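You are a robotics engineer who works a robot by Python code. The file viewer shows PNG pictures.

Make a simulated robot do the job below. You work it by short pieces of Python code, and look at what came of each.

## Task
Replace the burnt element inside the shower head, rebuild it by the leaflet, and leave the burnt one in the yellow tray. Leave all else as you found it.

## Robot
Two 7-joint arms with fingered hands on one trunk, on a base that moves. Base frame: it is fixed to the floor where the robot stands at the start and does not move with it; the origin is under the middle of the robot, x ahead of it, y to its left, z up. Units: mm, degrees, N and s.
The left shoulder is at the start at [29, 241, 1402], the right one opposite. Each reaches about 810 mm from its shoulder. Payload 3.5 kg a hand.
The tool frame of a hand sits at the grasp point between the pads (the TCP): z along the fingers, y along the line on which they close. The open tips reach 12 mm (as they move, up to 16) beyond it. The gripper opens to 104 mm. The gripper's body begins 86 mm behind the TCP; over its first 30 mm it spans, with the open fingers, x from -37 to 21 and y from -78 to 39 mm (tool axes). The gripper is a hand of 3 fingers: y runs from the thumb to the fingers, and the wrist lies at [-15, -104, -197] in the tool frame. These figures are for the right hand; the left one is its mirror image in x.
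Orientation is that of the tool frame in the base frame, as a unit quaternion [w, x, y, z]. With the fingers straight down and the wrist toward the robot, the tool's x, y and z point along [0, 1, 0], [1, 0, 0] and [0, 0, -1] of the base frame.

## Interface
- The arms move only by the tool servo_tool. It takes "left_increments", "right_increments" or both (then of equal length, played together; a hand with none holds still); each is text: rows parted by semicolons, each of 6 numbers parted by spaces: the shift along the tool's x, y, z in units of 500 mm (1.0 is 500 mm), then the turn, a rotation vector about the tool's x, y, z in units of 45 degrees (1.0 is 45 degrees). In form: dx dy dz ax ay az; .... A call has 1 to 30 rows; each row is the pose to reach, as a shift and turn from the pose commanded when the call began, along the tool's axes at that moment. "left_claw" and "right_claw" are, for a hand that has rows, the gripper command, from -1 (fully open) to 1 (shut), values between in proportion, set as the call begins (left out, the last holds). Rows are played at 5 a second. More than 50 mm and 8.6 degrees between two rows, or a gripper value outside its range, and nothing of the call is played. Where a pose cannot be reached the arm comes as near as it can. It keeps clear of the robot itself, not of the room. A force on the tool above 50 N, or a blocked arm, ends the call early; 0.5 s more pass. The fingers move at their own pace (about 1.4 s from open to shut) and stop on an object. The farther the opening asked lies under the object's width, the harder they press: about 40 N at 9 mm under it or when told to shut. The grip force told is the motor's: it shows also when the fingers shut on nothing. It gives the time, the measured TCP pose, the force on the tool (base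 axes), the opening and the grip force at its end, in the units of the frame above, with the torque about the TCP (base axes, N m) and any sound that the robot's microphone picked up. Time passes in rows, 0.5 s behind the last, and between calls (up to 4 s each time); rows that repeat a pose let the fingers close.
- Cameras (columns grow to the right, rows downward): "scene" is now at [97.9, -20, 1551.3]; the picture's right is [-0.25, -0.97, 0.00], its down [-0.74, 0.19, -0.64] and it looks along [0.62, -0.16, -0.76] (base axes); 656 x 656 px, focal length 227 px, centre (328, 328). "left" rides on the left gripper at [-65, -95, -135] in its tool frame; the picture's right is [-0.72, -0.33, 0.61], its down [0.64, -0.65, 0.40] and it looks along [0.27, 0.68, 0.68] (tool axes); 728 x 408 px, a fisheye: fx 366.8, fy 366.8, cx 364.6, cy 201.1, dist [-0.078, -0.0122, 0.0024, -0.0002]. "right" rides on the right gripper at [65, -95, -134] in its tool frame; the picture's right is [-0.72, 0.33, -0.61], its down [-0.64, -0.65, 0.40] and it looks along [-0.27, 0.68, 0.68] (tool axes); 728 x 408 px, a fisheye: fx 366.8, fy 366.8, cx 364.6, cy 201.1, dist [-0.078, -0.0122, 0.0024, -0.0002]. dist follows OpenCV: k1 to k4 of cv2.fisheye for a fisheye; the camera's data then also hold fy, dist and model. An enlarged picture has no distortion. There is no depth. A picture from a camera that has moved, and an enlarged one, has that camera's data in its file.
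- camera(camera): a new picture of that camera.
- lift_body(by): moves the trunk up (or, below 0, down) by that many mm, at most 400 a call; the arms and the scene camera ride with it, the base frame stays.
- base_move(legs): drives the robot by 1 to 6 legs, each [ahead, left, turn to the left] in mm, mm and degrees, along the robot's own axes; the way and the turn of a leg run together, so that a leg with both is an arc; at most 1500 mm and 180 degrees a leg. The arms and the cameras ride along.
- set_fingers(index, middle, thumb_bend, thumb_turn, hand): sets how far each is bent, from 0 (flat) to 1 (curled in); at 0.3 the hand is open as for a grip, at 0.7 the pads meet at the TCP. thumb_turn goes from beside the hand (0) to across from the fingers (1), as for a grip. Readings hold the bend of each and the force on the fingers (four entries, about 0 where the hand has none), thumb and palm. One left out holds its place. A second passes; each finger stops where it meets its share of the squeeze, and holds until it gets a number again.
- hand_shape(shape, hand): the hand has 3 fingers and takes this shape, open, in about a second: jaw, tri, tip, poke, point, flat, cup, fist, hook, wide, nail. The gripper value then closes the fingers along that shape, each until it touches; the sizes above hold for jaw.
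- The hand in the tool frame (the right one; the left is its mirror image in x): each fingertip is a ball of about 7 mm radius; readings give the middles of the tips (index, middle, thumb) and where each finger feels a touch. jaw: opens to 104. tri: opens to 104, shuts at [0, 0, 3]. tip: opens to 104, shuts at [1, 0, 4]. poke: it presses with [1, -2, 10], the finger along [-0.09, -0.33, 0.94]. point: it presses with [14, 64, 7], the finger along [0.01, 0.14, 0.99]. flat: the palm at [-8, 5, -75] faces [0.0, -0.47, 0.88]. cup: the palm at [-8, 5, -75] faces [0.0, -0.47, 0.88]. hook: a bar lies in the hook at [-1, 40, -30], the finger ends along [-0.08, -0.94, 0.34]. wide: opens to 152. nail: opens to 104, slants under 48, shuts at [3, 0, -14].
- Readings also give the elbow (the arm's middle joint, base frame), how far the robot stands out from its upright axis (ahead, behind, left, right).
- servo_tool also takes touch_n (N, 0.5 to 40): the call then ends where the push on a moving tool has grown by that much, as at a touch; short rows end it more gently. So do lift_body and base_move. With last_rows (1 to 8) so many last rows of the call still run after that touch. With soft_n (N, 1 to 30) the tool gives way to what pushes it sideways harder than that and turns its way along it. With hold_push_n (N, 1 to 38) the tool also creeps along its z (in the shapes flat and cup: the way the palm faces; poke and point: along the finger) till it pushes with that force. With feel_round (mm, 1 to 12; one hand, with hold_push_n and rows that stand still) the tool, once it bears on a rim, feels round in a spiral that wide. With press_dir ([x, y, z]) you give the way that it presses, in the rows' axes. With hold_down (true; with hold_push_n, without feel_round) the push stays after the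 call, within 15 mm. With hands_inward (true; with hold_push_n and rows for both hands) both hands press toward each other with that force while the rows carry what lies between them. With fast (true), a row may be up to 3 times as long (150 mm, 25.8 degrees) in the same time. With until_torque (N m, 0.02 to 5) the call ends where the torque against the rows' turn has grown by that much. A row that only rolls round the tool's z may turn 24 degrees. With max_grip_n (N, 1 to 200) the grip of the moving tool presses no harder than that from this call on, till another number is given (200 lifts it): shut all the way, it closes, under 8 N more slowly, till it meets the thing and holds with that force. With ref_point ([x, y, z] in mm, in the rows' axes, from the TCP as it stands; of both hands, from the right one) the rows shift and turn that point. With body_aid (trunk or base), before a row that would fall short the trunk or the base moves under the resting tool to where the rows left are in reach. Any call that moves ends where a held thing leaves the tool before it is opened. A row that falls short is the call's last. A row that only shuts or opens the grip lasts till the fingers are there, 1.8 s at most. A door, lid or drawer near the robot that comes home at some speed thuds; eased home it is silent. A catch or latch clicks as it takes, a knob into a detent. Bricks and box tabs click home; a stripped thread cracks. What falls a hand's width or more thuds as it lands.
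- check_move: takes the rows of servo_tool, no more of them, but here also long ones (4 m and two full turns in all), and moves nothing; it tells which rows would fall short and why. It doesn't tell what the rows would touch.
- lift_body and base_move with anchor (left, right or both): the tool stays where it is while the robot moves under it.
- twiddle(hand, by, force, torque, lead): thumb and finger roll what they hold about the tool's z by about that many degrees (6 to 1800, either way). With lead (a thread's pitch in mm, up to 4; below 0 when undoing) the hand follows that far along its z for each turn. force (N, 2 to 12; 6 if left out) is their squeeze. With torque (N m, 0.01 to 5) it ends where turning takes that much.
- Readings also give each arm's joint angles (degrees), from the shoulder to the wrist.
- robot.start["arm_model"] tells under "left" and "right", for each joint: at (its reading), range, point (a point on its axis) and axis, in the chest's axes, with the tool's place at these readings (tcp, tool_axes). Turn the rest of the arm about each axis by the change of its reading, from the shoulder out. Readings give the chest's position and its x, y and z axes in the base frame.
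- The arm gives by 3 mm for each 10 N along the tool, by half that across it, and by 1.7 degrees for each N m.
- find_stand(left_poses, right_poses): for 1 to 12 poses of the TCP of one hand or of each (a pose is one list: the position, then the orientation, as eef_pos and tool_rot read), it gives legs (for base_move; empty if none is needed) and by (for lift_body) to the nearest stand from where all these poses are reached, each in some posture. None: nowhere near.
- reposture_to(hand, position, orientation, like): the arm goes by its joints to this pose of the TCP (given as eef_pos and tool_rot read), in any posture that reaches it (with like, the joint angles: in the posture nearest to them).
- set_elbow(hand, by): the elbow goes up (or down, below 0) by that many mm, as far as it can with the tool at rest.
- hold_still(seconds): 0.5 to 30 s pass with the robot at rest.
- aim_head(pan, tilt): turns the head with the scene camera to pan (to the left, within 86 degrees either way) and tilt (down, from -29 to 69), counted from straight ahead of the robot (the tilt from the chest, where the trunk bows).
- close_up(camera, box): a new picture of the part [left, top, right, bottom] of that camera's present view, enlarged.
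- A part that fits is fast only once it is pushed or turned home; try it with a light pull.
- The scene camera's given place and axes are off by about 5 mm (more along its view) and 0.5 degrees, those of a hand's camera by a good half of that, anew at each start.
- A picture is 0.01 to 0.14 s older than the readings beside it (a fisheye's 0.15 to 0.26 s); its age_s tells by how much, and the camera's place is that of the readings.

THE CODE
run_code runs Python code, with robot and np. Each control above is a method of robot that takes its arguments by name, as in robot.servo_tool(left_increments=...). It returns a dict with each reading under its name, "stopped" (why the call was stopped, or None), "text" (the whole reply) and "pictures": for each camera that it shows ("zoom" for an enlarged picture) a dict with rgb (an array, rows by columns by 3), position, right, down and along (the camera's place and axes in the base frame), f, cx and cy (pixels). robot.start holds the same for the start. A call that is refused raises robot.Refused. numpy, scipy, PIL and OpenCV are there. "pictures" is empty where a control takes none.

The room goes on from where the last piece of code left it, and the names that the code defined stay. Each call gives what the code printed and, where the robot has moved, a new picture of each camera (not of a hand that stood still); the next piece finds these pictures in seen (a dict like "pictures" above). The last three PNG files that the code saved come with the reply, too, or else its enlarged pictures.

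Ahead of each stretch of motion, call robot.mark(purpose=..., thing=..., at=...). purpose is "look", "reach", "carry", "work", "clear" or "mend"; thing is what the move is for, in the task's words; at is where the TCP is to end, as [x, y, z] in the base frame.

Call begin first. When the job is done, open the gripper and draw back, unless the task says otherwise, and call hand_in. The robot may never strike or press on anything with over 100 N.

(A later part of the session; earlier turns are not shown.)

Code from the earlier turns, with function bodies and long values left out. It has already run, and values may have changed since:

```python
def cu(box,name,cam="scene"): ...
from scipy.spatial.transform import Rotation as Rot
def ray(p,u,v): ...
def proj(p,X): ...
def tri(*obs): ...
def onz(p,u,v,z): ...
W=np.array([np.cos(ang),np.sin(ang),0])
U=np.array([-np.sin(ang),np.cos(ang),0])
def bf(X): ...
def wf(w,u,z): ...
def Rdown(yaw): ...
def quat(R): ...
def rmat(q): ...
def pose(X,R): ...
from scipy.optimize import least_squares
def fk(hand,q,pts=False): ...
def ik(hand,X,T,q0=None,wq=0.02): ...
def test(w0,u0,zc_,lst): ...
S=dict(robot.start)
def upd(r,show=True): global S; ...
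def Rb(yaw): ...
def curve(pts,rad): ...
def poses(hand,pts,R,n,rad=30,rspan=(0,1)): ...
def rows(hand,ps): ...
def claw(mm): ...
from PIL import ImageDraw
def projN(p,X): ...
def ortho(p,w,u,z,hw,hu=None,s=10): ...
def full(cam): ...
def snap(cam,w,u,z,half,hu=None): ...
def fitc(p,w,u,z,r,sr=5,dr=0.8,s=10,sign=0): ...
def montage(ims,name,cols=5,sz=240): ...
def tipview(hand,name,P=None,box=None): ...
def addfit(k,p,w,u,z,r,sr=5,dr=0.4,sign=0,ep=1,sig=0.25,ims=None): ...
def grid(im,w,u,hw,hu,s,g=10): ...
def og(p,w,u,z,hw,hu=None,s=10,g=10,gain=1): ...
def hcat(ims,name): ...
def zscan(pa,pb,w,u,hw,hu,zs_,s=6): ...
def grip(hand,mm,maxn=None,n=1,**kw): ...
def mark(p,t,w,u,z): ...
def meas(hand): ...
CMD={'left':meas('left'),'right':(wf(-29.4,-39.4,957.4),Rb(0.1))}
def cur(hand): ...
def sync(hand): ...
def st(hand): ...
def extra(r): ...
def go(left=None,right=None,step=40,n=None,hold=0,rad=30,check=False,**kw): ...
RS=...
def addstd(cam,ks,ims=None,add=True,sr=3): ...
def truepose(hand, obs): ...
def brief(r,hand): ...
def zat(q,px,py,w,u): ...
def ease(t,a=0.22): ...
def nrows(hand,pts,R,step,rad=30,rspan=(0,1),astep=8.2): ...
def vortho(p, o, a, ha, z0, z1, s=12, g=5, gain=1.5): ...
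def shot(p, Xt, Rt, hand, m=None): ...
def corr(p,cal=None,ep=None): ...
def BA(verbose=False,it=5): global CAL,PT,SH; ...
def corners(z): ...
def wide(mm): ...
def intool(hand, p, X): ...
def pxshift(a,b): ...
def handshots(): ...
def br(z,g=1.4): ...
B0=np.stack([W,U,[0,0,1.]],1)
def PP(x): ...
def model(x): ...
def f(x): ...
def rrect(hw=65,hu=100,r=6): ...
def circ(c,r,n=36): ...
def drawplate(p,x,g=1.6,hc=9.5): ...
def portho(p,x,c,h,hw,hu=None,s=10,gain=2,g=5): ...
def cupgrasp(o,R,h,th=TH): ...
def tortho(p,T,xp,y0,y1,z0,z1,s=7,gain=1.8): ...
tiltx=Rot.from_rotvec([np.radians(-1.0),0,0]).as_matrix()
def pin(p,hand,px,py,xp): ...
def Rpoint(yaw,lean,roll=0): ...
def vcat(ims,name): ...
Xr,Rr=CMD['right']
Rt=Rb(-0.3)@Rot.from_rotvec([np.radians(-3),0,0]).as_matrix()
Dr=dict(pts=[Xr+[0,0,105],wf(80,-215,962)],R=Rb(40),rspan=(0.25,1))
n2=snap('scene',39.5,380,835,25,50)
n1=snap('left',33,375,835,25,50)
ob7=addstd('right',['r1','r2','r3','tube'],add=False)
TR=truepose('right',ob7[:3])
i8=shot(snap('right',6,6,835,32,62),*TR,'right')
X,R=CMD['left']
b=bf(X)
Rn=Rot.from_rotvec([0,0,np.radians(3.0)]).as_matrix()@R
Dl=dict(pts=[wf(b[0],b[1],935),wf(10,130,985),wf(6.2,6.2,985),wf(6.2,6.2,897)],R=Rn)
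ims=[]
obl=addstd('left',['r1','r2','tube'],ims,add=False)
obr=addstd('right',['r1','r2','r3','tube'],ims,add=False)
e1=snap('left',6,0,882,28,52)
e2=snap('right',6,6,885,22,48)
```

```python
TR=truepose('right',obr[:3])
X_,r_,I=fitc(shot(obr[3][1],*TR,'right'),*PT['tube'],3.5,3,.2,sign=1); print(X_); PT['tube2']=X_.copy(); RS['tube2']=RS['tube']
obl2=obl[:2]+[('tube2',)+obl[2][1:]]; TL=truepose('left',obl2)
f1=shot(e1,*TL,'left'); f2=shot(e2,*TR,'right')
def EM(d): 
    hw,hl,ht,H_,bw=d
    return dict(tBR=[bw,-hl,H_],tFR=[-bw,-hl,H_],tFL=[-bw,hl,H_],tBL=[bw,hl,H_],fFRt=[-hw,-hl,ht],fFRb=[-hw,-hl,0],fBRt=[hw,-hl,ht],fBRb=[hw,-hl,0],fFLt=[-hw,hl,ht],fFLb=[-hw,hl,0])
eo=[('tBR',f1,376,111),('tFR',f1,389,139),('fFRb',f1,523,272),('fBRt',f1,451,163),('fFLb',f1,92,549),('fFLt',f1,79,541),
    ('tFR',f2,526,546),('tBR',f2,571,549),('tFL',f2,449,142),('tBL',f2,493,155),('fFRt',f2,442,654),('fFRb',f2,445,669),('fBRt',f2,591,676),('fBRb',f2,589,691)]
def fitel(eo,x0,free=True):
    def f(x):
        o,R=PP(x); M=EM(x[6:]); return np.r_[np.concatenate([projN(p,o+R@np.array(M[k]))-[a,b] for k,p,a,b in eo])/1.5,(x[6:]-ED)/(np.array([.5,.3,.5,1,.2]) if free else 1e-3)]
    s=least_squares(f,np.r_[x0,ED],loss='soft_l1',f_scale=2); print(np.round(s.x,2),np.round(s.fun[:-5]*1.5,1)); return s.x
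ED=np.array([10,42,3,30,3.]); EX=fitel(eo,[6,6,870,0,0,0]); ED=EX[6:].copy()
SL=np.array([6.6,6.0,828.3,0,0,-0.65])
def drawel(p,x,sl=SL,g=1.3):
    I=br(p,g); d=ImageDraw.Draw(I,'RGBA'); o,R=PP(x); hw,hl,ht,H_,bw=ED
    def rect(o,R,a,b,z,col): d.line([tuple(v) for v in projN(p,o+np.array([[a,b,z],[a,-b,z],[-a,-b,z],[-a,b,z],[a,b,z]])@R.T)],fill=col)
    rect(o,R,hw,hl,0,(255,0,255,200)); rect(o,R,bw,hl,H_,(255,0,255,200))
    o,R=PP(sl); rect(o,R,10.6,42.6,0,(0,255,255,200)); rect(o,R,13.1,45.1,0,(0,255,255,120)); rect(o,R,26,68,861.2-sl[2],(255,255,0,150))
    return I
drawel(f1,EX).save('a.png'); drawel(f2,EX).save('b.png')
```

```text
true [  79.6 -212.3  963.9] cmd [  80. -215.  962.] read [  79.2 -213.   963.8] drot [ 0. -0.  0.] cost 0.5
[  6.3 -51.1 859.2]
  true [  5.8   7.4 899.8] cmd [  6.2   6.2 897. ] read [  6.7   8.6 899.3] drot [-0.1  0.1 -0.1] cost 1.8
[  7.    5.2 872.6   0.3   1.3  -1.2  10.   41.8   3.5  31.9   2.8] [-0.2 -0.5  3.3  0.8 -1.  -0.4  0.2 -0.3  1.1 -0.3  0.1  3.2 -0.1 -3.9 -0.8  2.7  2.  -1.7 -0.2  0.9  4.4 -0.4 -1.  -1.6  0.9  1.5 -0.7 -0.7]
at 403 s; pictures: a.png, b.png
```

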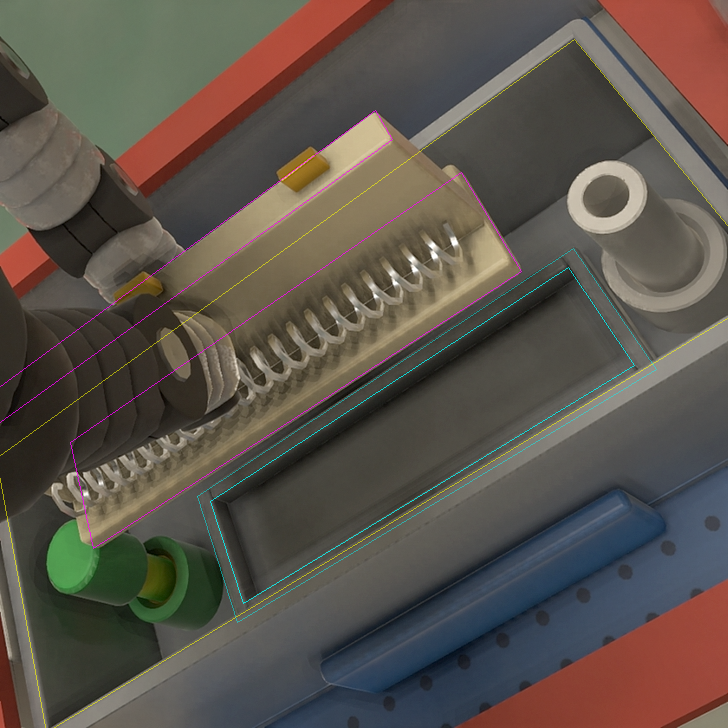

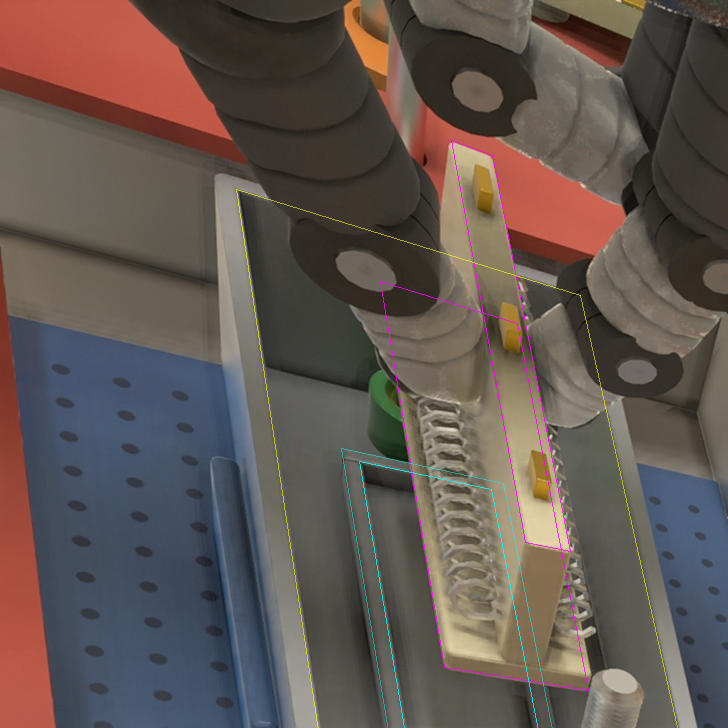

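```python
def handfor(Th,Po,Pt):
    D=Pt[1]@Po[1].T; return Pt[0]+D@(Th[0]-Po[0]),D@Th[1]
def moveto_true(hand,Tnow,Tgt):
    X,R=CMD[hand]; return X+(Tgt[0]-Tnow[0]),Tgt[1]@Tnow[1].T@R
EL_in=(TL[1].T@(PP(EX)[0]-TL[0]),TL[1].T@PP(EX)[1])
Xc,Rc=moveto_true('left',TL,handfor(TL,PP(EX),PP([6.6,6.0,832.5,0,0,-0.65])))
go(left=dict(pts=[Xc+[0,0,20],Xc],R=Rc,rspan=(0,0.6)),step=12,hold=1)
full('left'); full('right')
obl=addstd('left',['r1','r2','tube2'],add=False); obr=addstd('right',['r1','r2','r3','tube2'],add=False); TL=truepose('left',obl); TR=truepose('right',obr)
def elpose(TL):
    o=TL[0]+TL[1]@EL_in[0]; R=TL[1]@EL_in[1]; return np.r_[bf(o),np.degrees(Rot.from_matrix(B0.T@R).as_rotvec())]
EX2=elpose(TL); print(np.round(EX2,2))
f1=shot(snap('left',6,0,840,28,52),*TL,'left'); f2=shot(snap('right',6,6,842,22,48),*TR,'right')
drawel(f1,EX2,g=1.6).save('a.png'); drawel(f2,EX2,g=1.6).save('b.png')
```

```text
> left_touch: [[-1.4, 4.2, 3.8], -, [-1.3, -1.7, 2.7]]
left t=404.2 bf [  5.5   7.4 858.2] cmd [  5.2   7.2 856.8] yaw 3.0 zdir(w,u) 4.1 -0.1 F(w,u,z) [ 0.7 -0.2 -0.7] T [0.0, -0.03, -0.01] open 3.9 grip 22.1 ff [19.8, 0.0, 0.0, 0.0, 19.9, 0.0]
  left r1 [-1.1  1.9  0. ] 4.74
  left r2 [-1.1  2.4  0. ] 6.71
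  left tube2 [-1.2  0.8  0. ] 3.46
  right r1 [-0.3 -0.5  0. ] 4.81
  right r2 [-0.3 -0.5  0. ] 6.79
  right r3 [-0.4 -0.5  0. ] 3.8
  right tube2 [-0.3 -0.5  0. ] 3.49
  true [  5.7   6.5 859.3] cmd [  5.2   7.2 856.8] read [  5.5   7.4 858.2] drot [-0.   0.  -0.1] cost 1.5
  true [  79.5 -212.3  963.9] cmd [  80. -215.  962.] read [  79.2 -212.7  963.8] drot [ 0. -0.  0.] cost 0.2
[  7.5   4.1 832.2   0.   -0.1  -0.7]
at 404 s; pictures: scene, left, a.png, b.png
```

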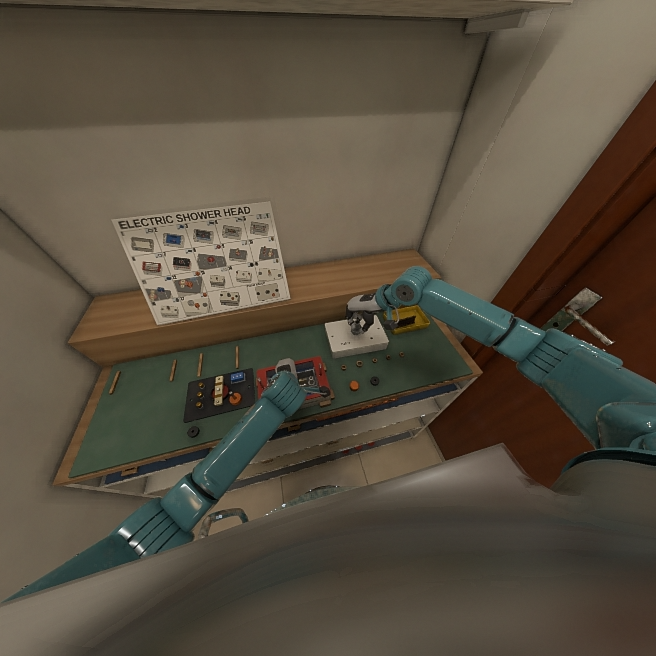

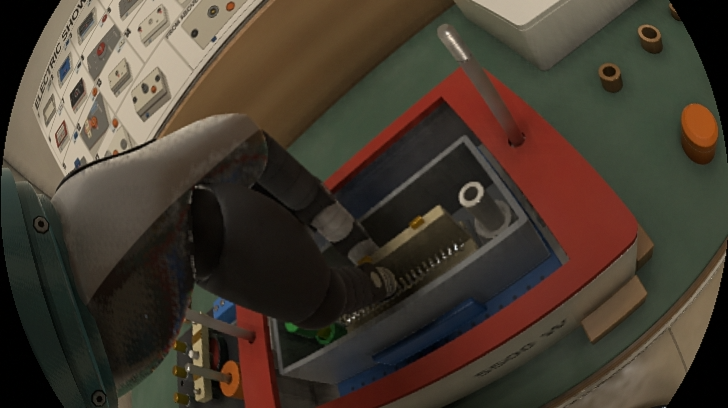

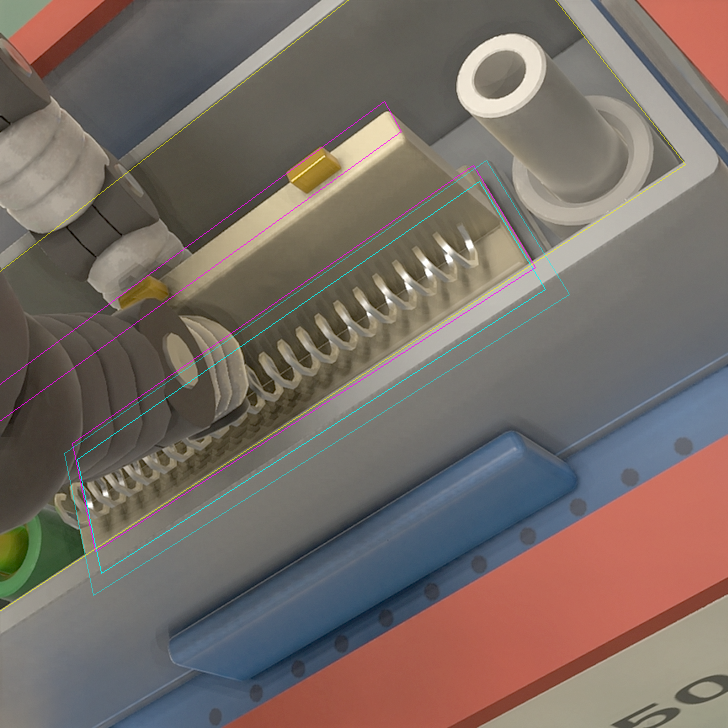

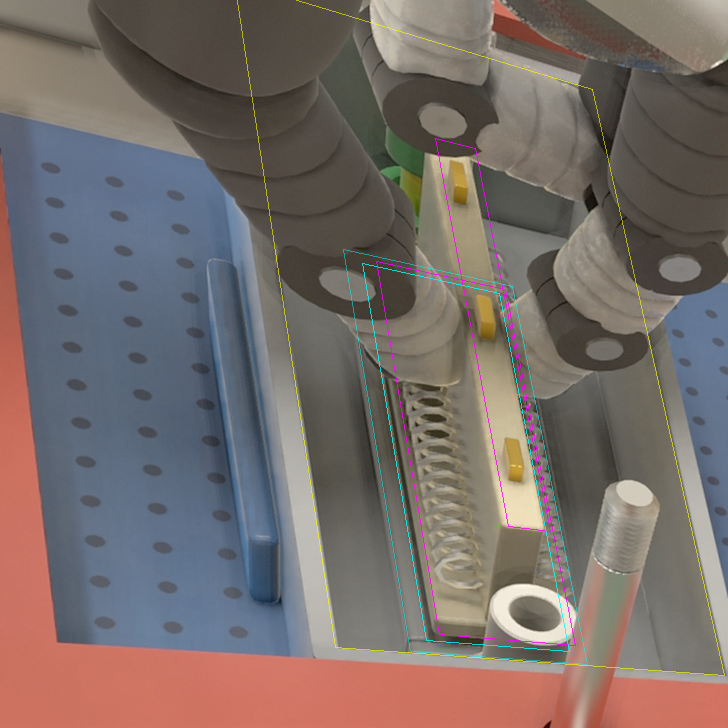

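```python
eo=[('tBR',f1,390,110),('tFR',f1,404,138),('tFR',f2,500,525),('tBR',f2,544,528),('fFRt',f2,433,622),('fFRb',f2,436,635),('tFL',f2,423,150)]
def f(x):
    o,R=PP(x); M=EM(ED); return np.r_[np.concatenate([projN(p,o+R@np.array(M[k]))-[a,b] for k,p,a,b in eo])/1.5,(x[3:]-EX2[3:])/0.4]
s=least_squares(f,EX2,loss='soft_l1',f_scale=2); print(np.round(s.x,2),np.round(s.fun*1.5,1)); EX3=s.x
drawel(f1,EX3,g=1.6).save('a.png'); drawel(f2,EX3,g=1.6).save('b.png')
g=shot(snap('left',6,-38,830,16),*TL,'left'); hcat([og(g,6,-36,828.3,16,12,s=16,g=2,gain=2),og(g,6,-36,EX3[2]+3.5,16,12,s=16,g=2,gain=2),og(f2,4,-30,EX3[2],16,12,s=16,g=2,gain=2)],'c.png')
```

```text
[  6.3   3.6 831.   -1.4  -0.2  -0.4] [-3.2 -0.9 -0.1  1.2  0.5  0.1 -1.7  2.2  1.3  2.9 -2.9  1.9  1.5 -5.5 -5.2 -0.2  1.2]
at 404 s; pictures: a.png, b.png, c.png
```

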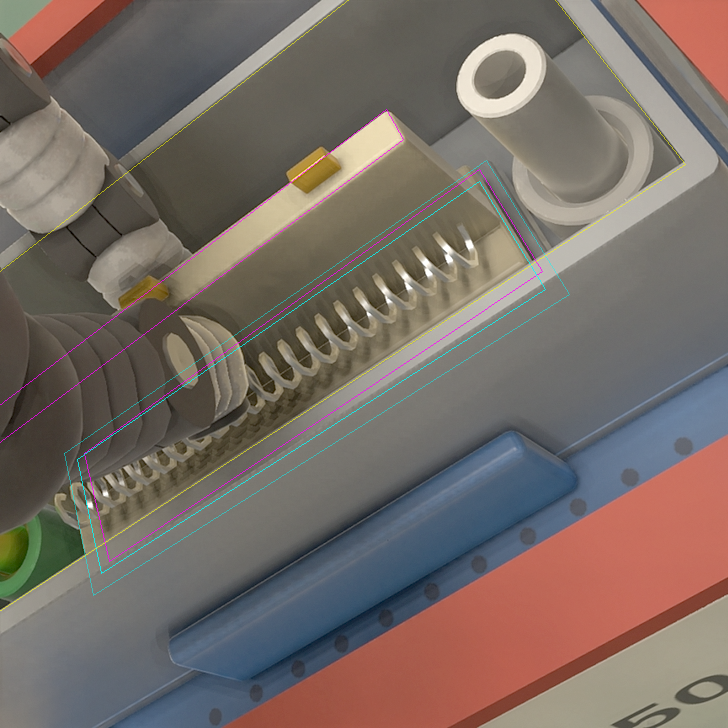

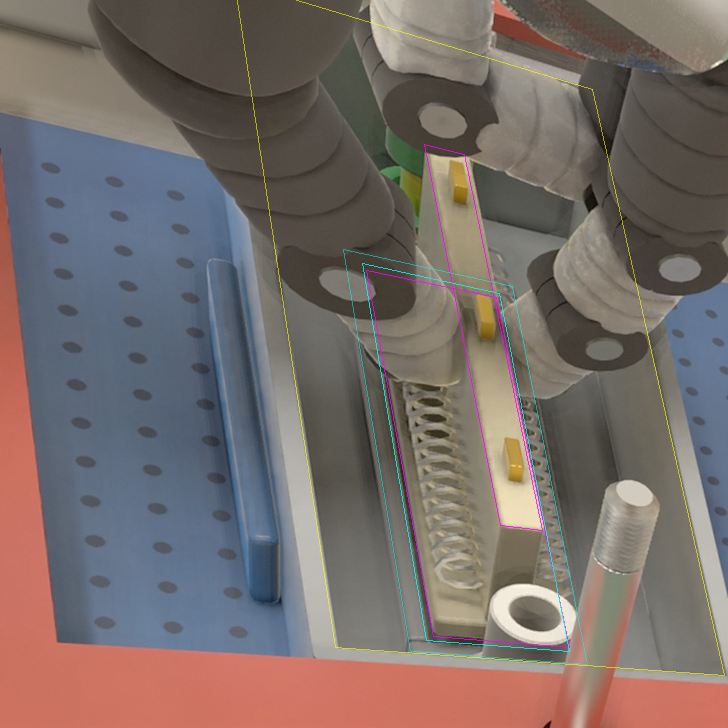

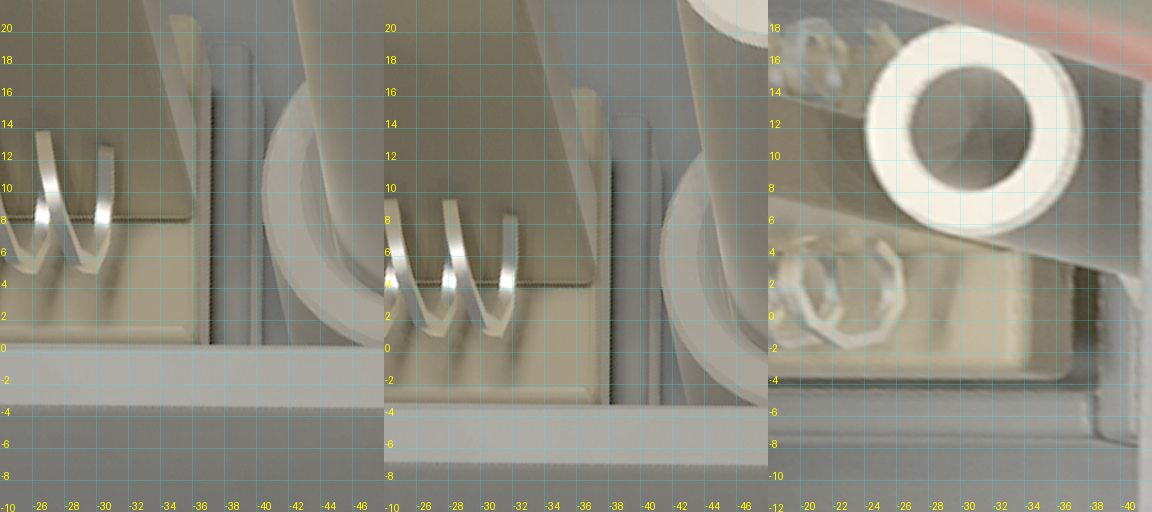

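```python
X,R=CMD['left']; X1=X+1.0*U-0.1*W
mark("work","new element",*bf(X1+[0,0,-9]))
go(left=dict(pts=[X1+[0,0,-1],X1+[0,0,-12]]),n=7,touch_n=4,rad=0.5)
full('left'); full('right')
obl=addstd('left',['r1','r2','tube2'],add=False); obr=addstd('right',['r1','r2','r3','tube2'],add=False); TL=truepose('left',obl); TR=truepose('right',obr)
SEATX=np.array([6.6,6.0,822.7,0,0,-0.65])
f1=shot(snap('left',6,0,838,28,52),*TL,'left'); f2=shot(snap('right',6,6,838,22,48),*TR,'right')
drawel(f1,SEATX,g=1.6).save('a.png'); drawel(f2,SEATX,g=1.6).save('b.png')
```

```text
STOPPED: stopped in row 7 (left hand): the force on the tool changed by as much as was asked; the commanded pose now lies on the row's line, as far along as the tool got
  > left_touch: [[-1.0, 3.9, 2.6], -, [-0.6, -2.5, 3.0]]
  > heard: snap
  > stopped in row 7 (left hand): the force on the tool changed by as much as was asked; the commanded pose now lies on the row's line, as far along as the tool got
left t=406.1 bf [  5.4   8.6 850.3] cmd [  5.1   8.2 850.3] yaw 3.1 zdir(w,u) 4.1 -0.1 F(w,u,z) [1.  0.4 0.7] T [0.04, 0.02, -0.02] open 3.6 grip 21.9 ff [20.2, 0.1, 0.1, 0.1, 20.0, 0.1]
  left r1 [0.4 0.2 0. ] 4.76
  left r2 [0.4 0.5 0. ] 6.74
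  left tube2 [ 0.1 -0.2  0. ] 3.48
  right r1 [-0.5 -0.4  0. ] 4.81
  right r2 [-0.5 -0.4  0. ] 6.78
  right r3 [-0.5 -0.5  0. ] 3.81
  right tube2 [-0.7 -0.4  0. ] 3.51
  true [  5.    8.7 850.7] cmd [  5.1   8.2 850.3] read [  5.4   8.6 850.3] drot [-0.   0.  -0.1] cost 0.6
  true [  79.7 -212.4  963.7] cmd [  80. -215.  962.] read [  79.1 -212.8  963.8] drot [ 0.  -0.  -0.1] cost 0.6
at 406 s; pictures: scene, left, a.png, b.png
```

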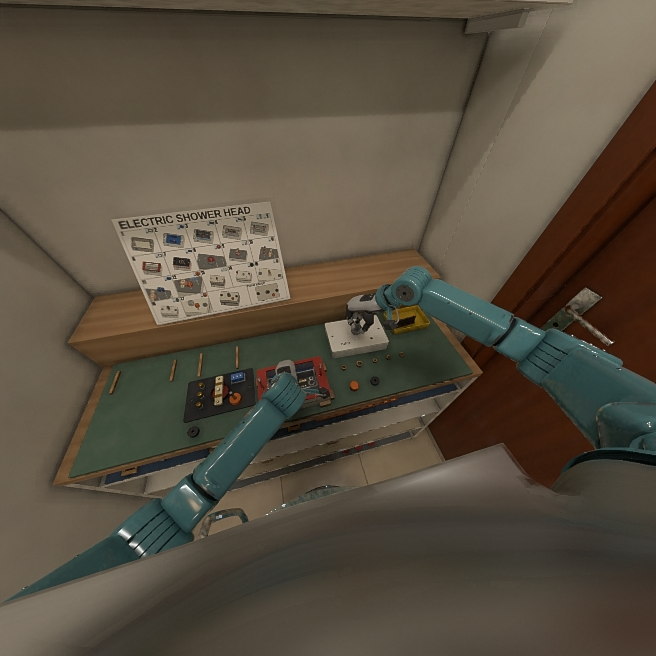

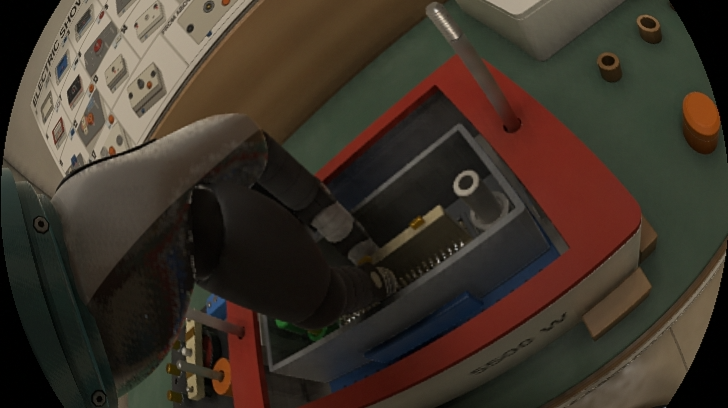

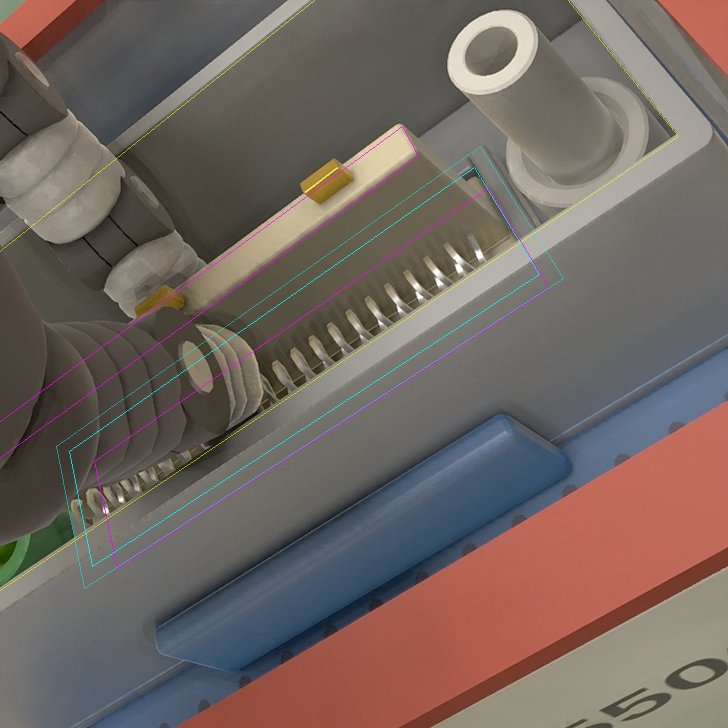

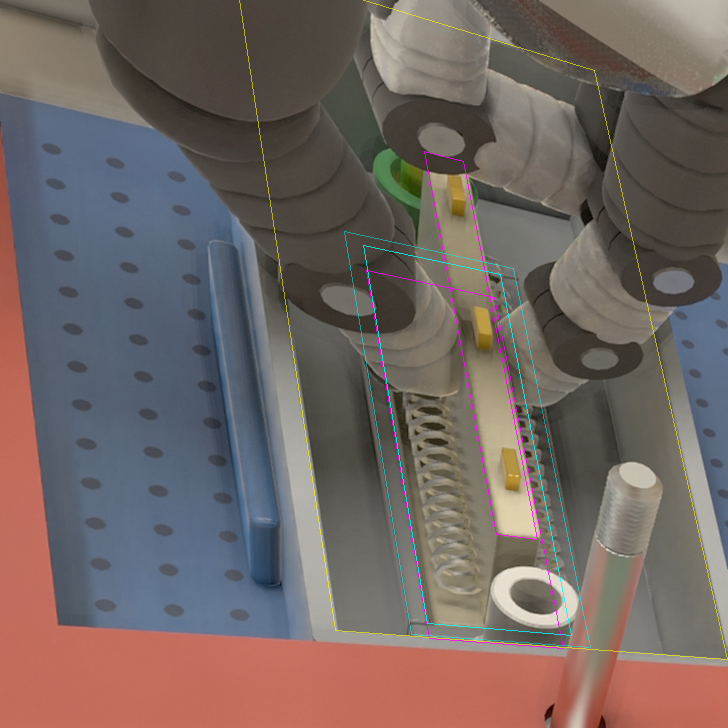

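```python
X,R=CMD['left']; mark("work","new element",*bf(X+[0,0,3]))
go(left=dict(pts=[X+[0,0,3.0]-1.7*U-0.5*W]),n=3,hold=2); print(S.get('left_mean force'))
full('right'); obr=addstd('right',['r1','r2','r3'],add=False); TR=truepose('right',obr)
f2=shot(snap('right',6,6,838,22,48),*TR,'right'); drawel(f2,SEATX,g=1.6).save('b.png')
cu([400,130,540,270],'a.png','left')
```

```text
> left_touch: [[-0.9, 4.2, 3.8], -, [-0.7, -2.1, 3.2]]
left t=407.2 bf [  4.1   7.4 851.8] cmd [  4.6   6.5 853.3] yaw 3.2 zdir(w,u) 4.2 -0.0 F(w,u,z) [ 0.1  0.8 -2. ] T [-0.01, 0.03, -0.01] open 3.6 grip 21.8 ff [19.9, 0.0, 0.0, 0.0, 19.8, 0.0]
[0.33, -0.3, -1.36]
  right r1 [-0.5 -0.6  0. ] 4.8
  right r2 [-0.5 -0.5  0. ] 6.79
  right r3 [-0.5 -0.5  0. ] 3.8
  true [  79.6 -212.4  963.9] cmd [  80. -215.  962.] read [  79.3 -212.8  963.8] drot [ 0. -0.  0.] cost 0.3
at 407 s; pictures: scene, b.png, a.png
```

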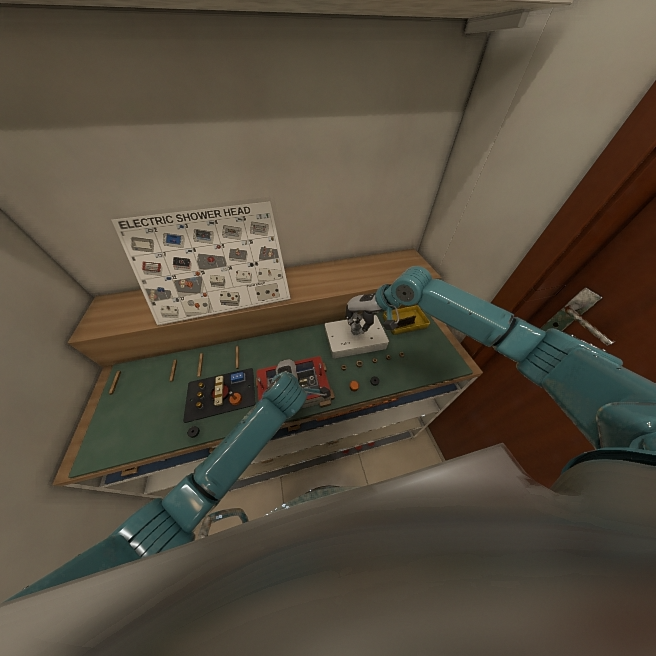

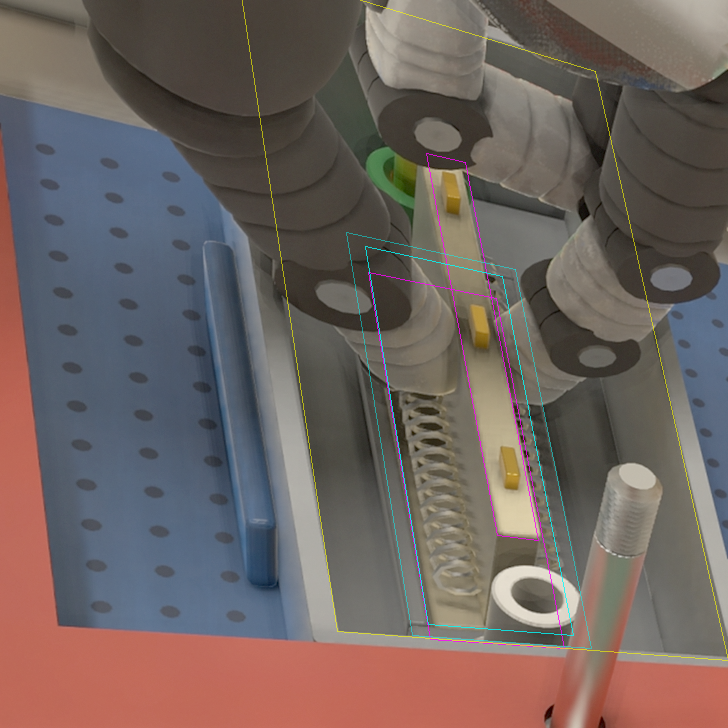

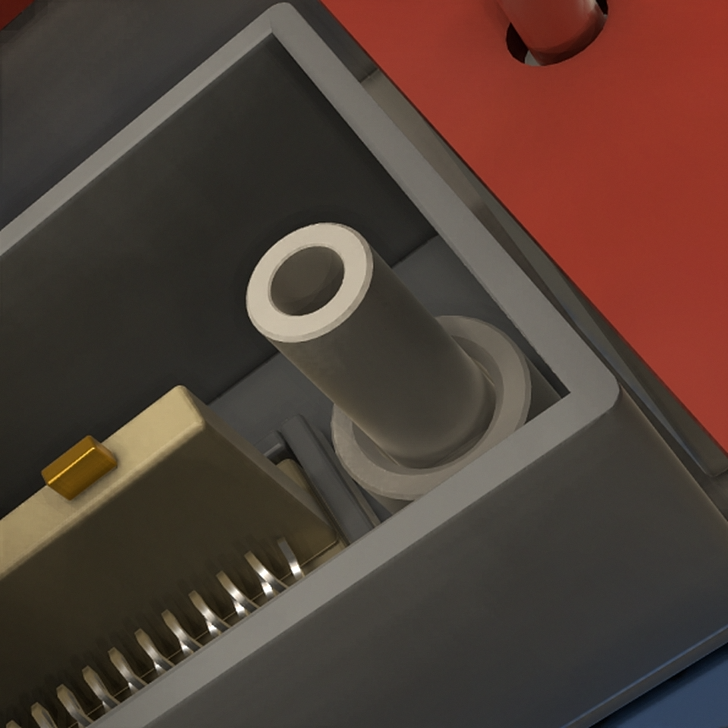

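```python
X,R=CMD['left']
go(left=dict(pts=[X+[0,0,-7]]),n=4,touch_n=6)
X,R=CMD['left']; mark("clear","new element",*bf(X+[0,0,45]))
grip('left',6.5)
go(left=dict(pts=[X+[0,0,45]]),n=5)
full('left'); full('right')
obl=addstd('left',['r1','r2','tube'],add=False); obr=addstd('right',['r1','r2','r3','tube','green'],add=False); TL=truepose('left',obl[:2]); TR=truepose('right',obr[:3])
f1=shot(snap('left',6,0,845,36,70),*TL,'left'); f2=shot(snap('right',6,6,845,36,70),*TR,'right')
S0=np.array([6.1,4.3,822.7,0,0,-0.3]); SL0=np.array([6.1,4.3,828.3,0,0,-0.3])
drawel(f1,S0,SL0,g=1.5).save('a.png'); drawel(f2,S0,SL0,g=1.5).save('b.png')
```

```text
STOPPED: stopped in row 4 (left hand): the force on the tool changed by as much as was asked; the commanded pose now lies on the row's line, as far along as the tool got
  > left_touch: [[-1.1, 4.3, 2.6], -, [-1.2, -2.3, 2.4]]
  > stopped in row 4 (left hand): the force on the tool changed by as much as was asked; the commanded pose now lies on the row's line, as far along as the tool got
left t=408.8 bf [  5.6   6.5 848.2] cmd [  4.6   6.5 848.2] yaw 3.1 zdir(w,u) 4.5 -0.4 F(w,u,z) [1.3 0.9 2.5] T [0.01, 0.02, 0.02] open 3.4 grip 21.8 ff [20.4, 0.0, 0.0, 0.0, 20.2, 0.0]
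  > left_touch: [[-1.4, 3.5, 2.6], -, [-1.1, -2.4, 2.8]]
left t=409.3 bf [  5.7   6.4 848.7] cmd [  4.6   6.5 848.2] yaw 3.1 zdir(w,u) 4.3 -0.4 F(w,u,z) [ 0.7 -1.   3. ] T [0.05, 0.06, 0.04] open 5.1 grip 0.1 ff [0.9, 0.0, 0.0, 0.0, 8.3, 0.0]
  tips [[-0.4, 10.5, 3.4], [8.3, -1.4, -58.6], [-0.3, -7.9, 3.4]]
left t=410.6 bf [  3.3   7.7 894.9] cmd [  4.6   6.5 893.2] yaw 3.3 zdir(w,u) 4.2 -0.3 F(w,u,z) [ 0.6  0.2 -0.6] T [0.02, -0.01, 0.01] open 8.0 grip 0.0 ff [0.0, 0.0, 0.0, 0.0, 0.1, 0.0]
  left r1 [ 1.6 -0.3  0. ] 4.84
  left r2 [ 1.5 -0.9  0. ] 6.87
  left tube [1.1 1.7 0. ] 3.56
  right r1 [-0.3 -0.5  0. ] 4.81
  right r2 [-0.3 -0.5  0. ] 6.8
  right r3 [-0.4 -0.5  0. ] 3.8
  right tube [-0.6  0.   0. ] 3.5
  right green [-1.  -1.4  0. ] 6.17
  true [  2.8   7.2 893.9] cmd [  4.6   6.5 893.2] read [  3.3   7.7 894.9] drot [ 0.1 -0.  -0. ] cost 1.6
  true [  79.4 -212.4  963.9] cmd [  80. -215.  962.] read [  79.2 -212.9  963.8] drot [ 0. -0.  0.] cost 0.2
at 411 s; pictures: scene, left, a.png, b.png
```

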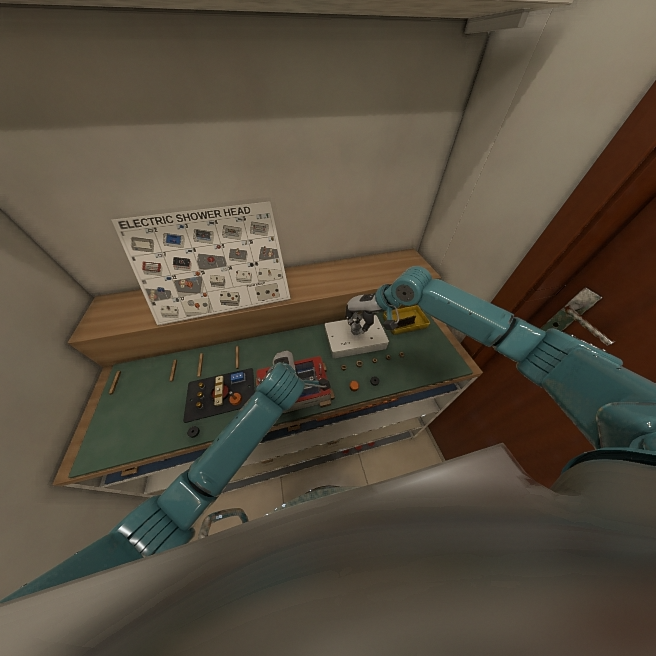

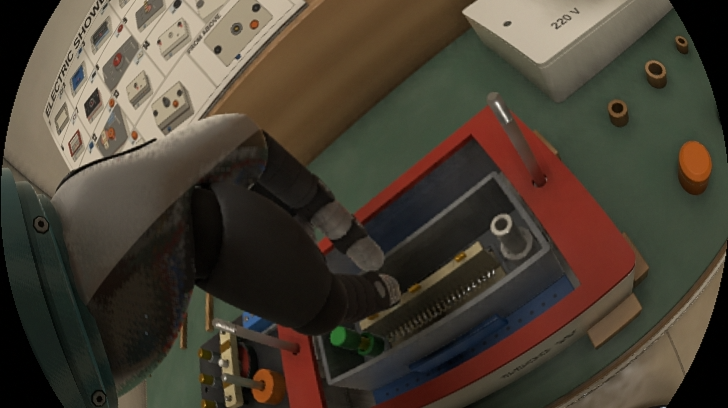

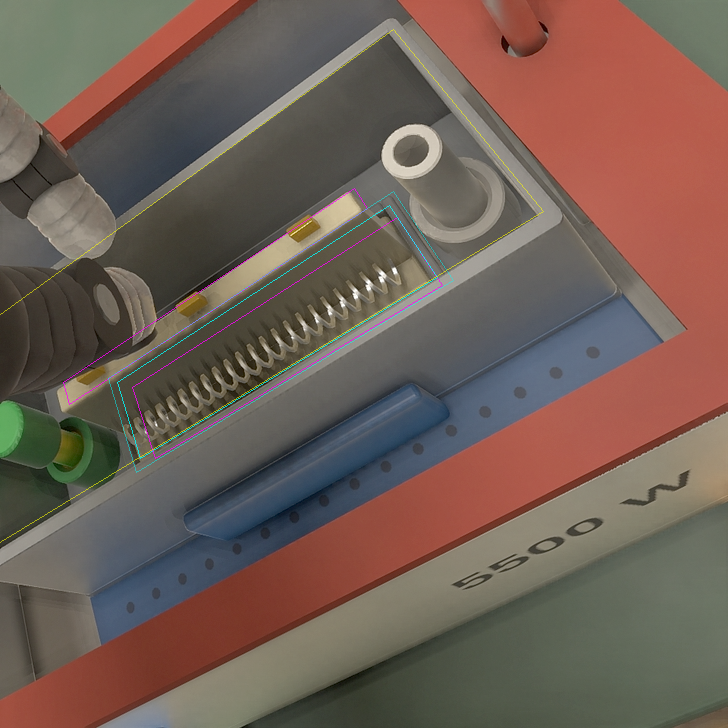

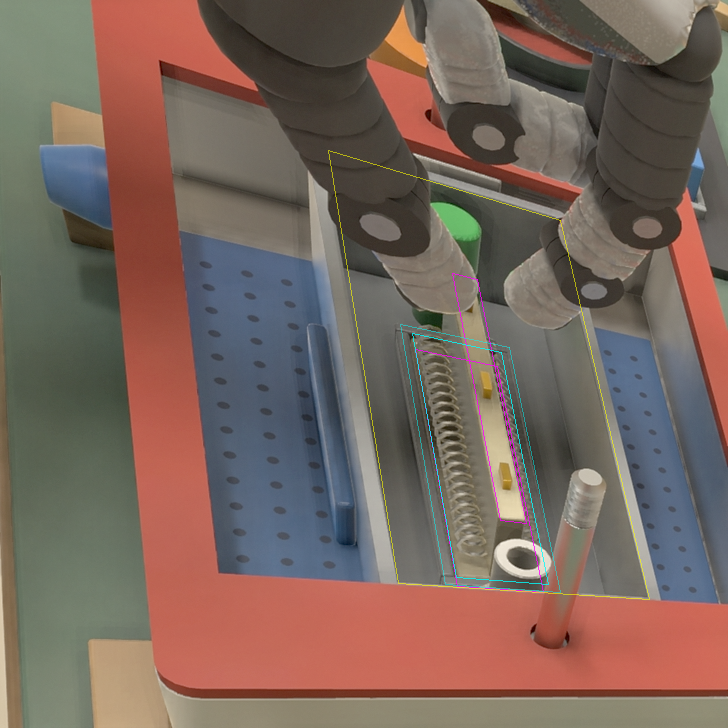

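```python
full('scene'); ps2=snap('scene',46,226,820,75,108); og(ps2,46,226,817.5,75,108,s=4.5,gain=1.8).save('a.png')
r=upd(robot.hand_shape(shape='jaw',hand='left')); extra(r)
CMD['left']=TL; X,R=CMD['left']
PM=np.array([49,224.5,817.5,0,0,-0.3]); o,Rp=PP(PM); Xh,Th=cupgrasp(o,Rp,50,10.); Th=Th@tiltx
Dl=dict(pts=[X+[0,0,62],Xh+[0,0,85],Xh],R=Th,rspan=(0.12,0.85),mm=57)
go(Dl,check=True,rad=30)
mark("reach","black plate",*bf(Xh+[0,0,-38]))
go(Dl,rad=30)
full('left'); full('scene')
p1=snap('left',46,226,822,60,95); p2=snap('scene',46,226,820,75,108)
og(p1,46,226,817.5,75,108,s=4.5,gain=1.8).save('b.png')
```

```text
18 every row is in reach
left fingertips at the last pose, as now bent (base frame): [[803.0, -77.0, 865.0], [820.0, -83.0, 866.0], [835.0, 32.0, 865.0]]
left t=415.6 bf [ 48.1 223.4 868.6] cmd [ 46.9 223.6 867.5] yaw -80.4 zdir(w,u) 0.0 -0.8 F(w,u,z) [0.5 0.2 0.4] T [-0.01, -0.03, -0.02] open 56.4 grip 0.1 ff [0.1, 0.0, 0.0, 0.0, 0.0, 0.0]
at 416 s; pictures: scene, left, a.png, b.png
```

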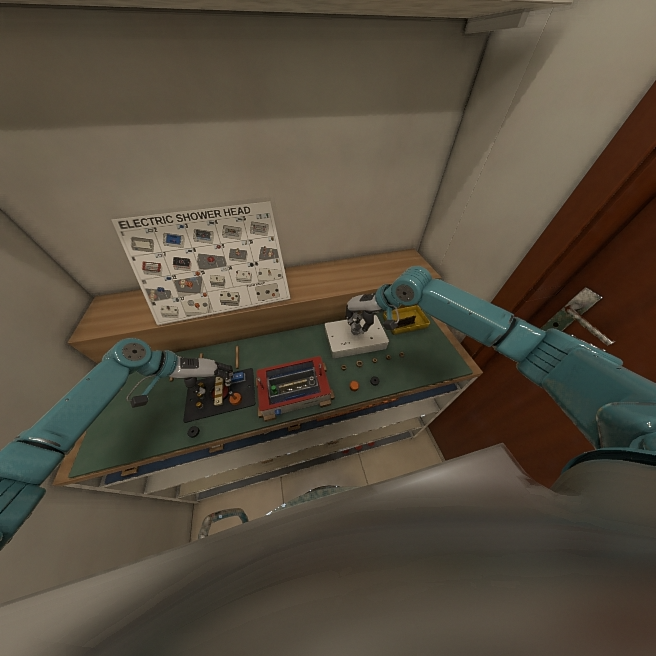

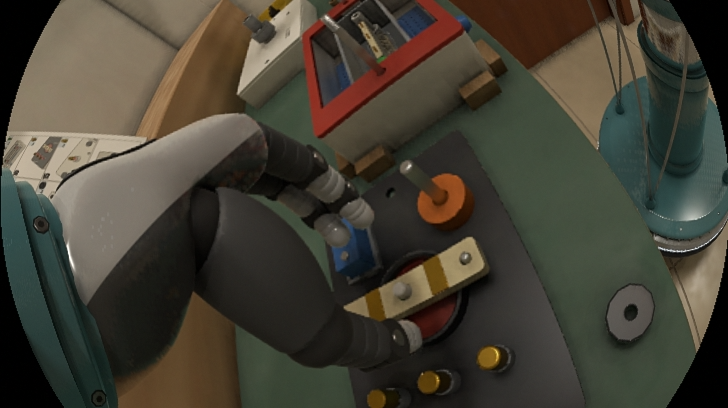

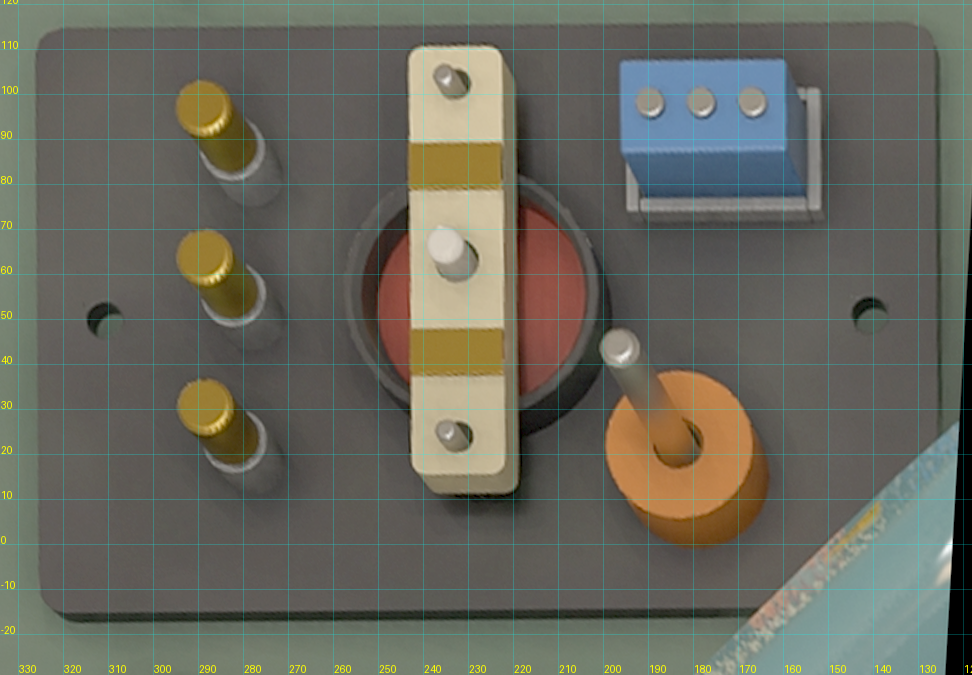

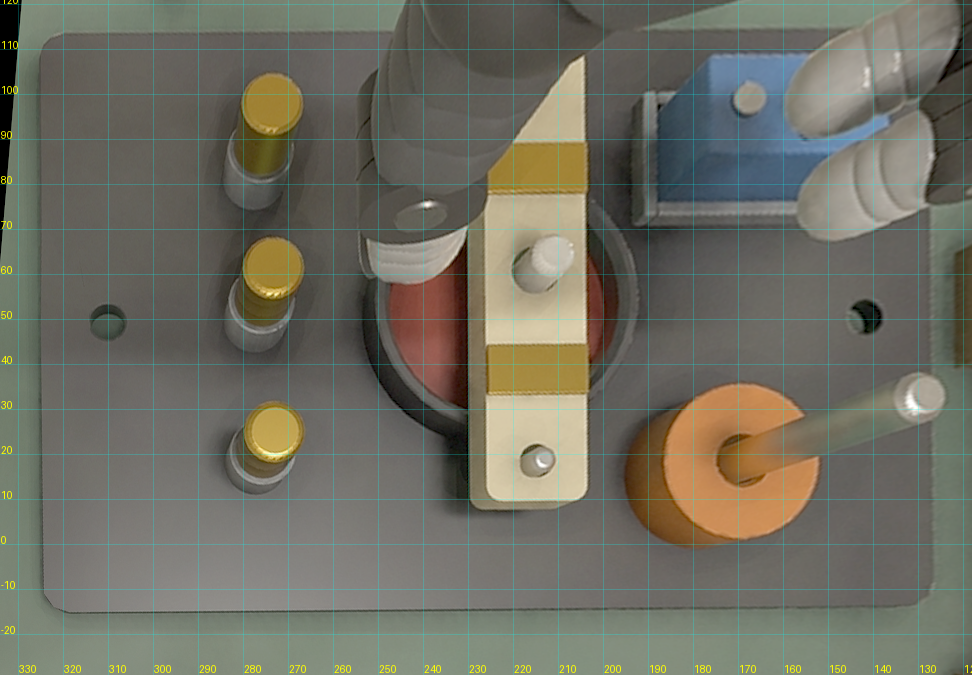

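```python
PM=np.array([50.4,224.7,815.5,0,0,0.4]); o,Rp=PP(PM); M=meas('left')
Xg,Tg=cupgrasp(o,Rp,18,10.); Tg=Tg@tiltx
Xc,Rc=moveto_true('left',M,(Xg,Tg))
go(left=dict(pts=[Xc+[0,0,15],Xc],R=Rc,rspan=(0,0.5)),step=14)
go(left=dict(pts=[Xc+[0,0,-10]]),n=6,touch_n=2.5)
print(S['left_fingertips'])
full('left'); p1=snap('left',46,226,822,60,95); og(p1,46,226,817.5,75,108,s=4.5,gain=1.8).save('b.png')
```

```text
left t=416.8 bf [ 47.5 222.3 832.8] cmd [ 47.1 224.  832.4] yaw -79.6 zdir(w,u) 0.1 -1.3 F(w,u,z) [-0.8 -0.7  0. ] T [0.05, 0.02, -0.02] open 56.6 grip 0.1 ff [0.0, 0.0, 0.0, 0.0, 0.3, 0.1]
STOPPED: stopped in row 4 (left hand): the force on the tool changed by as much as was asked; the commanded pose now lies on the row's line, as far along as the tool got
  > left_touch: [-, [17.7, 48.0, -5.8], [-1.1, -35.2, 7.5]]
  > stopped in row 4 (left hand): the force on the tool changed by as much as was asked; the commanded pose now lies on the row's line, as far along as the tool got
left t=418.1 bf [ 48.7 222.3 828.8] cmd [ 47.1 224.  828.8] yaw -79.6 zdir(w,u) 0.0 -1.3 F(w,u,z) [0.2 0.1 0.9] T [0.0, -0.03, -0.02] open 57.4 grip 0.1 ff [0.1, 0.6, 0.0, 0.1, 0.4, 0.1]
[[-5.8, 35.1, 4.6], [10.8, 35.1, 3.6], [-0.7, -37.7, 2.3]]
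at 418 s; pictures: scene, left, b.png
```

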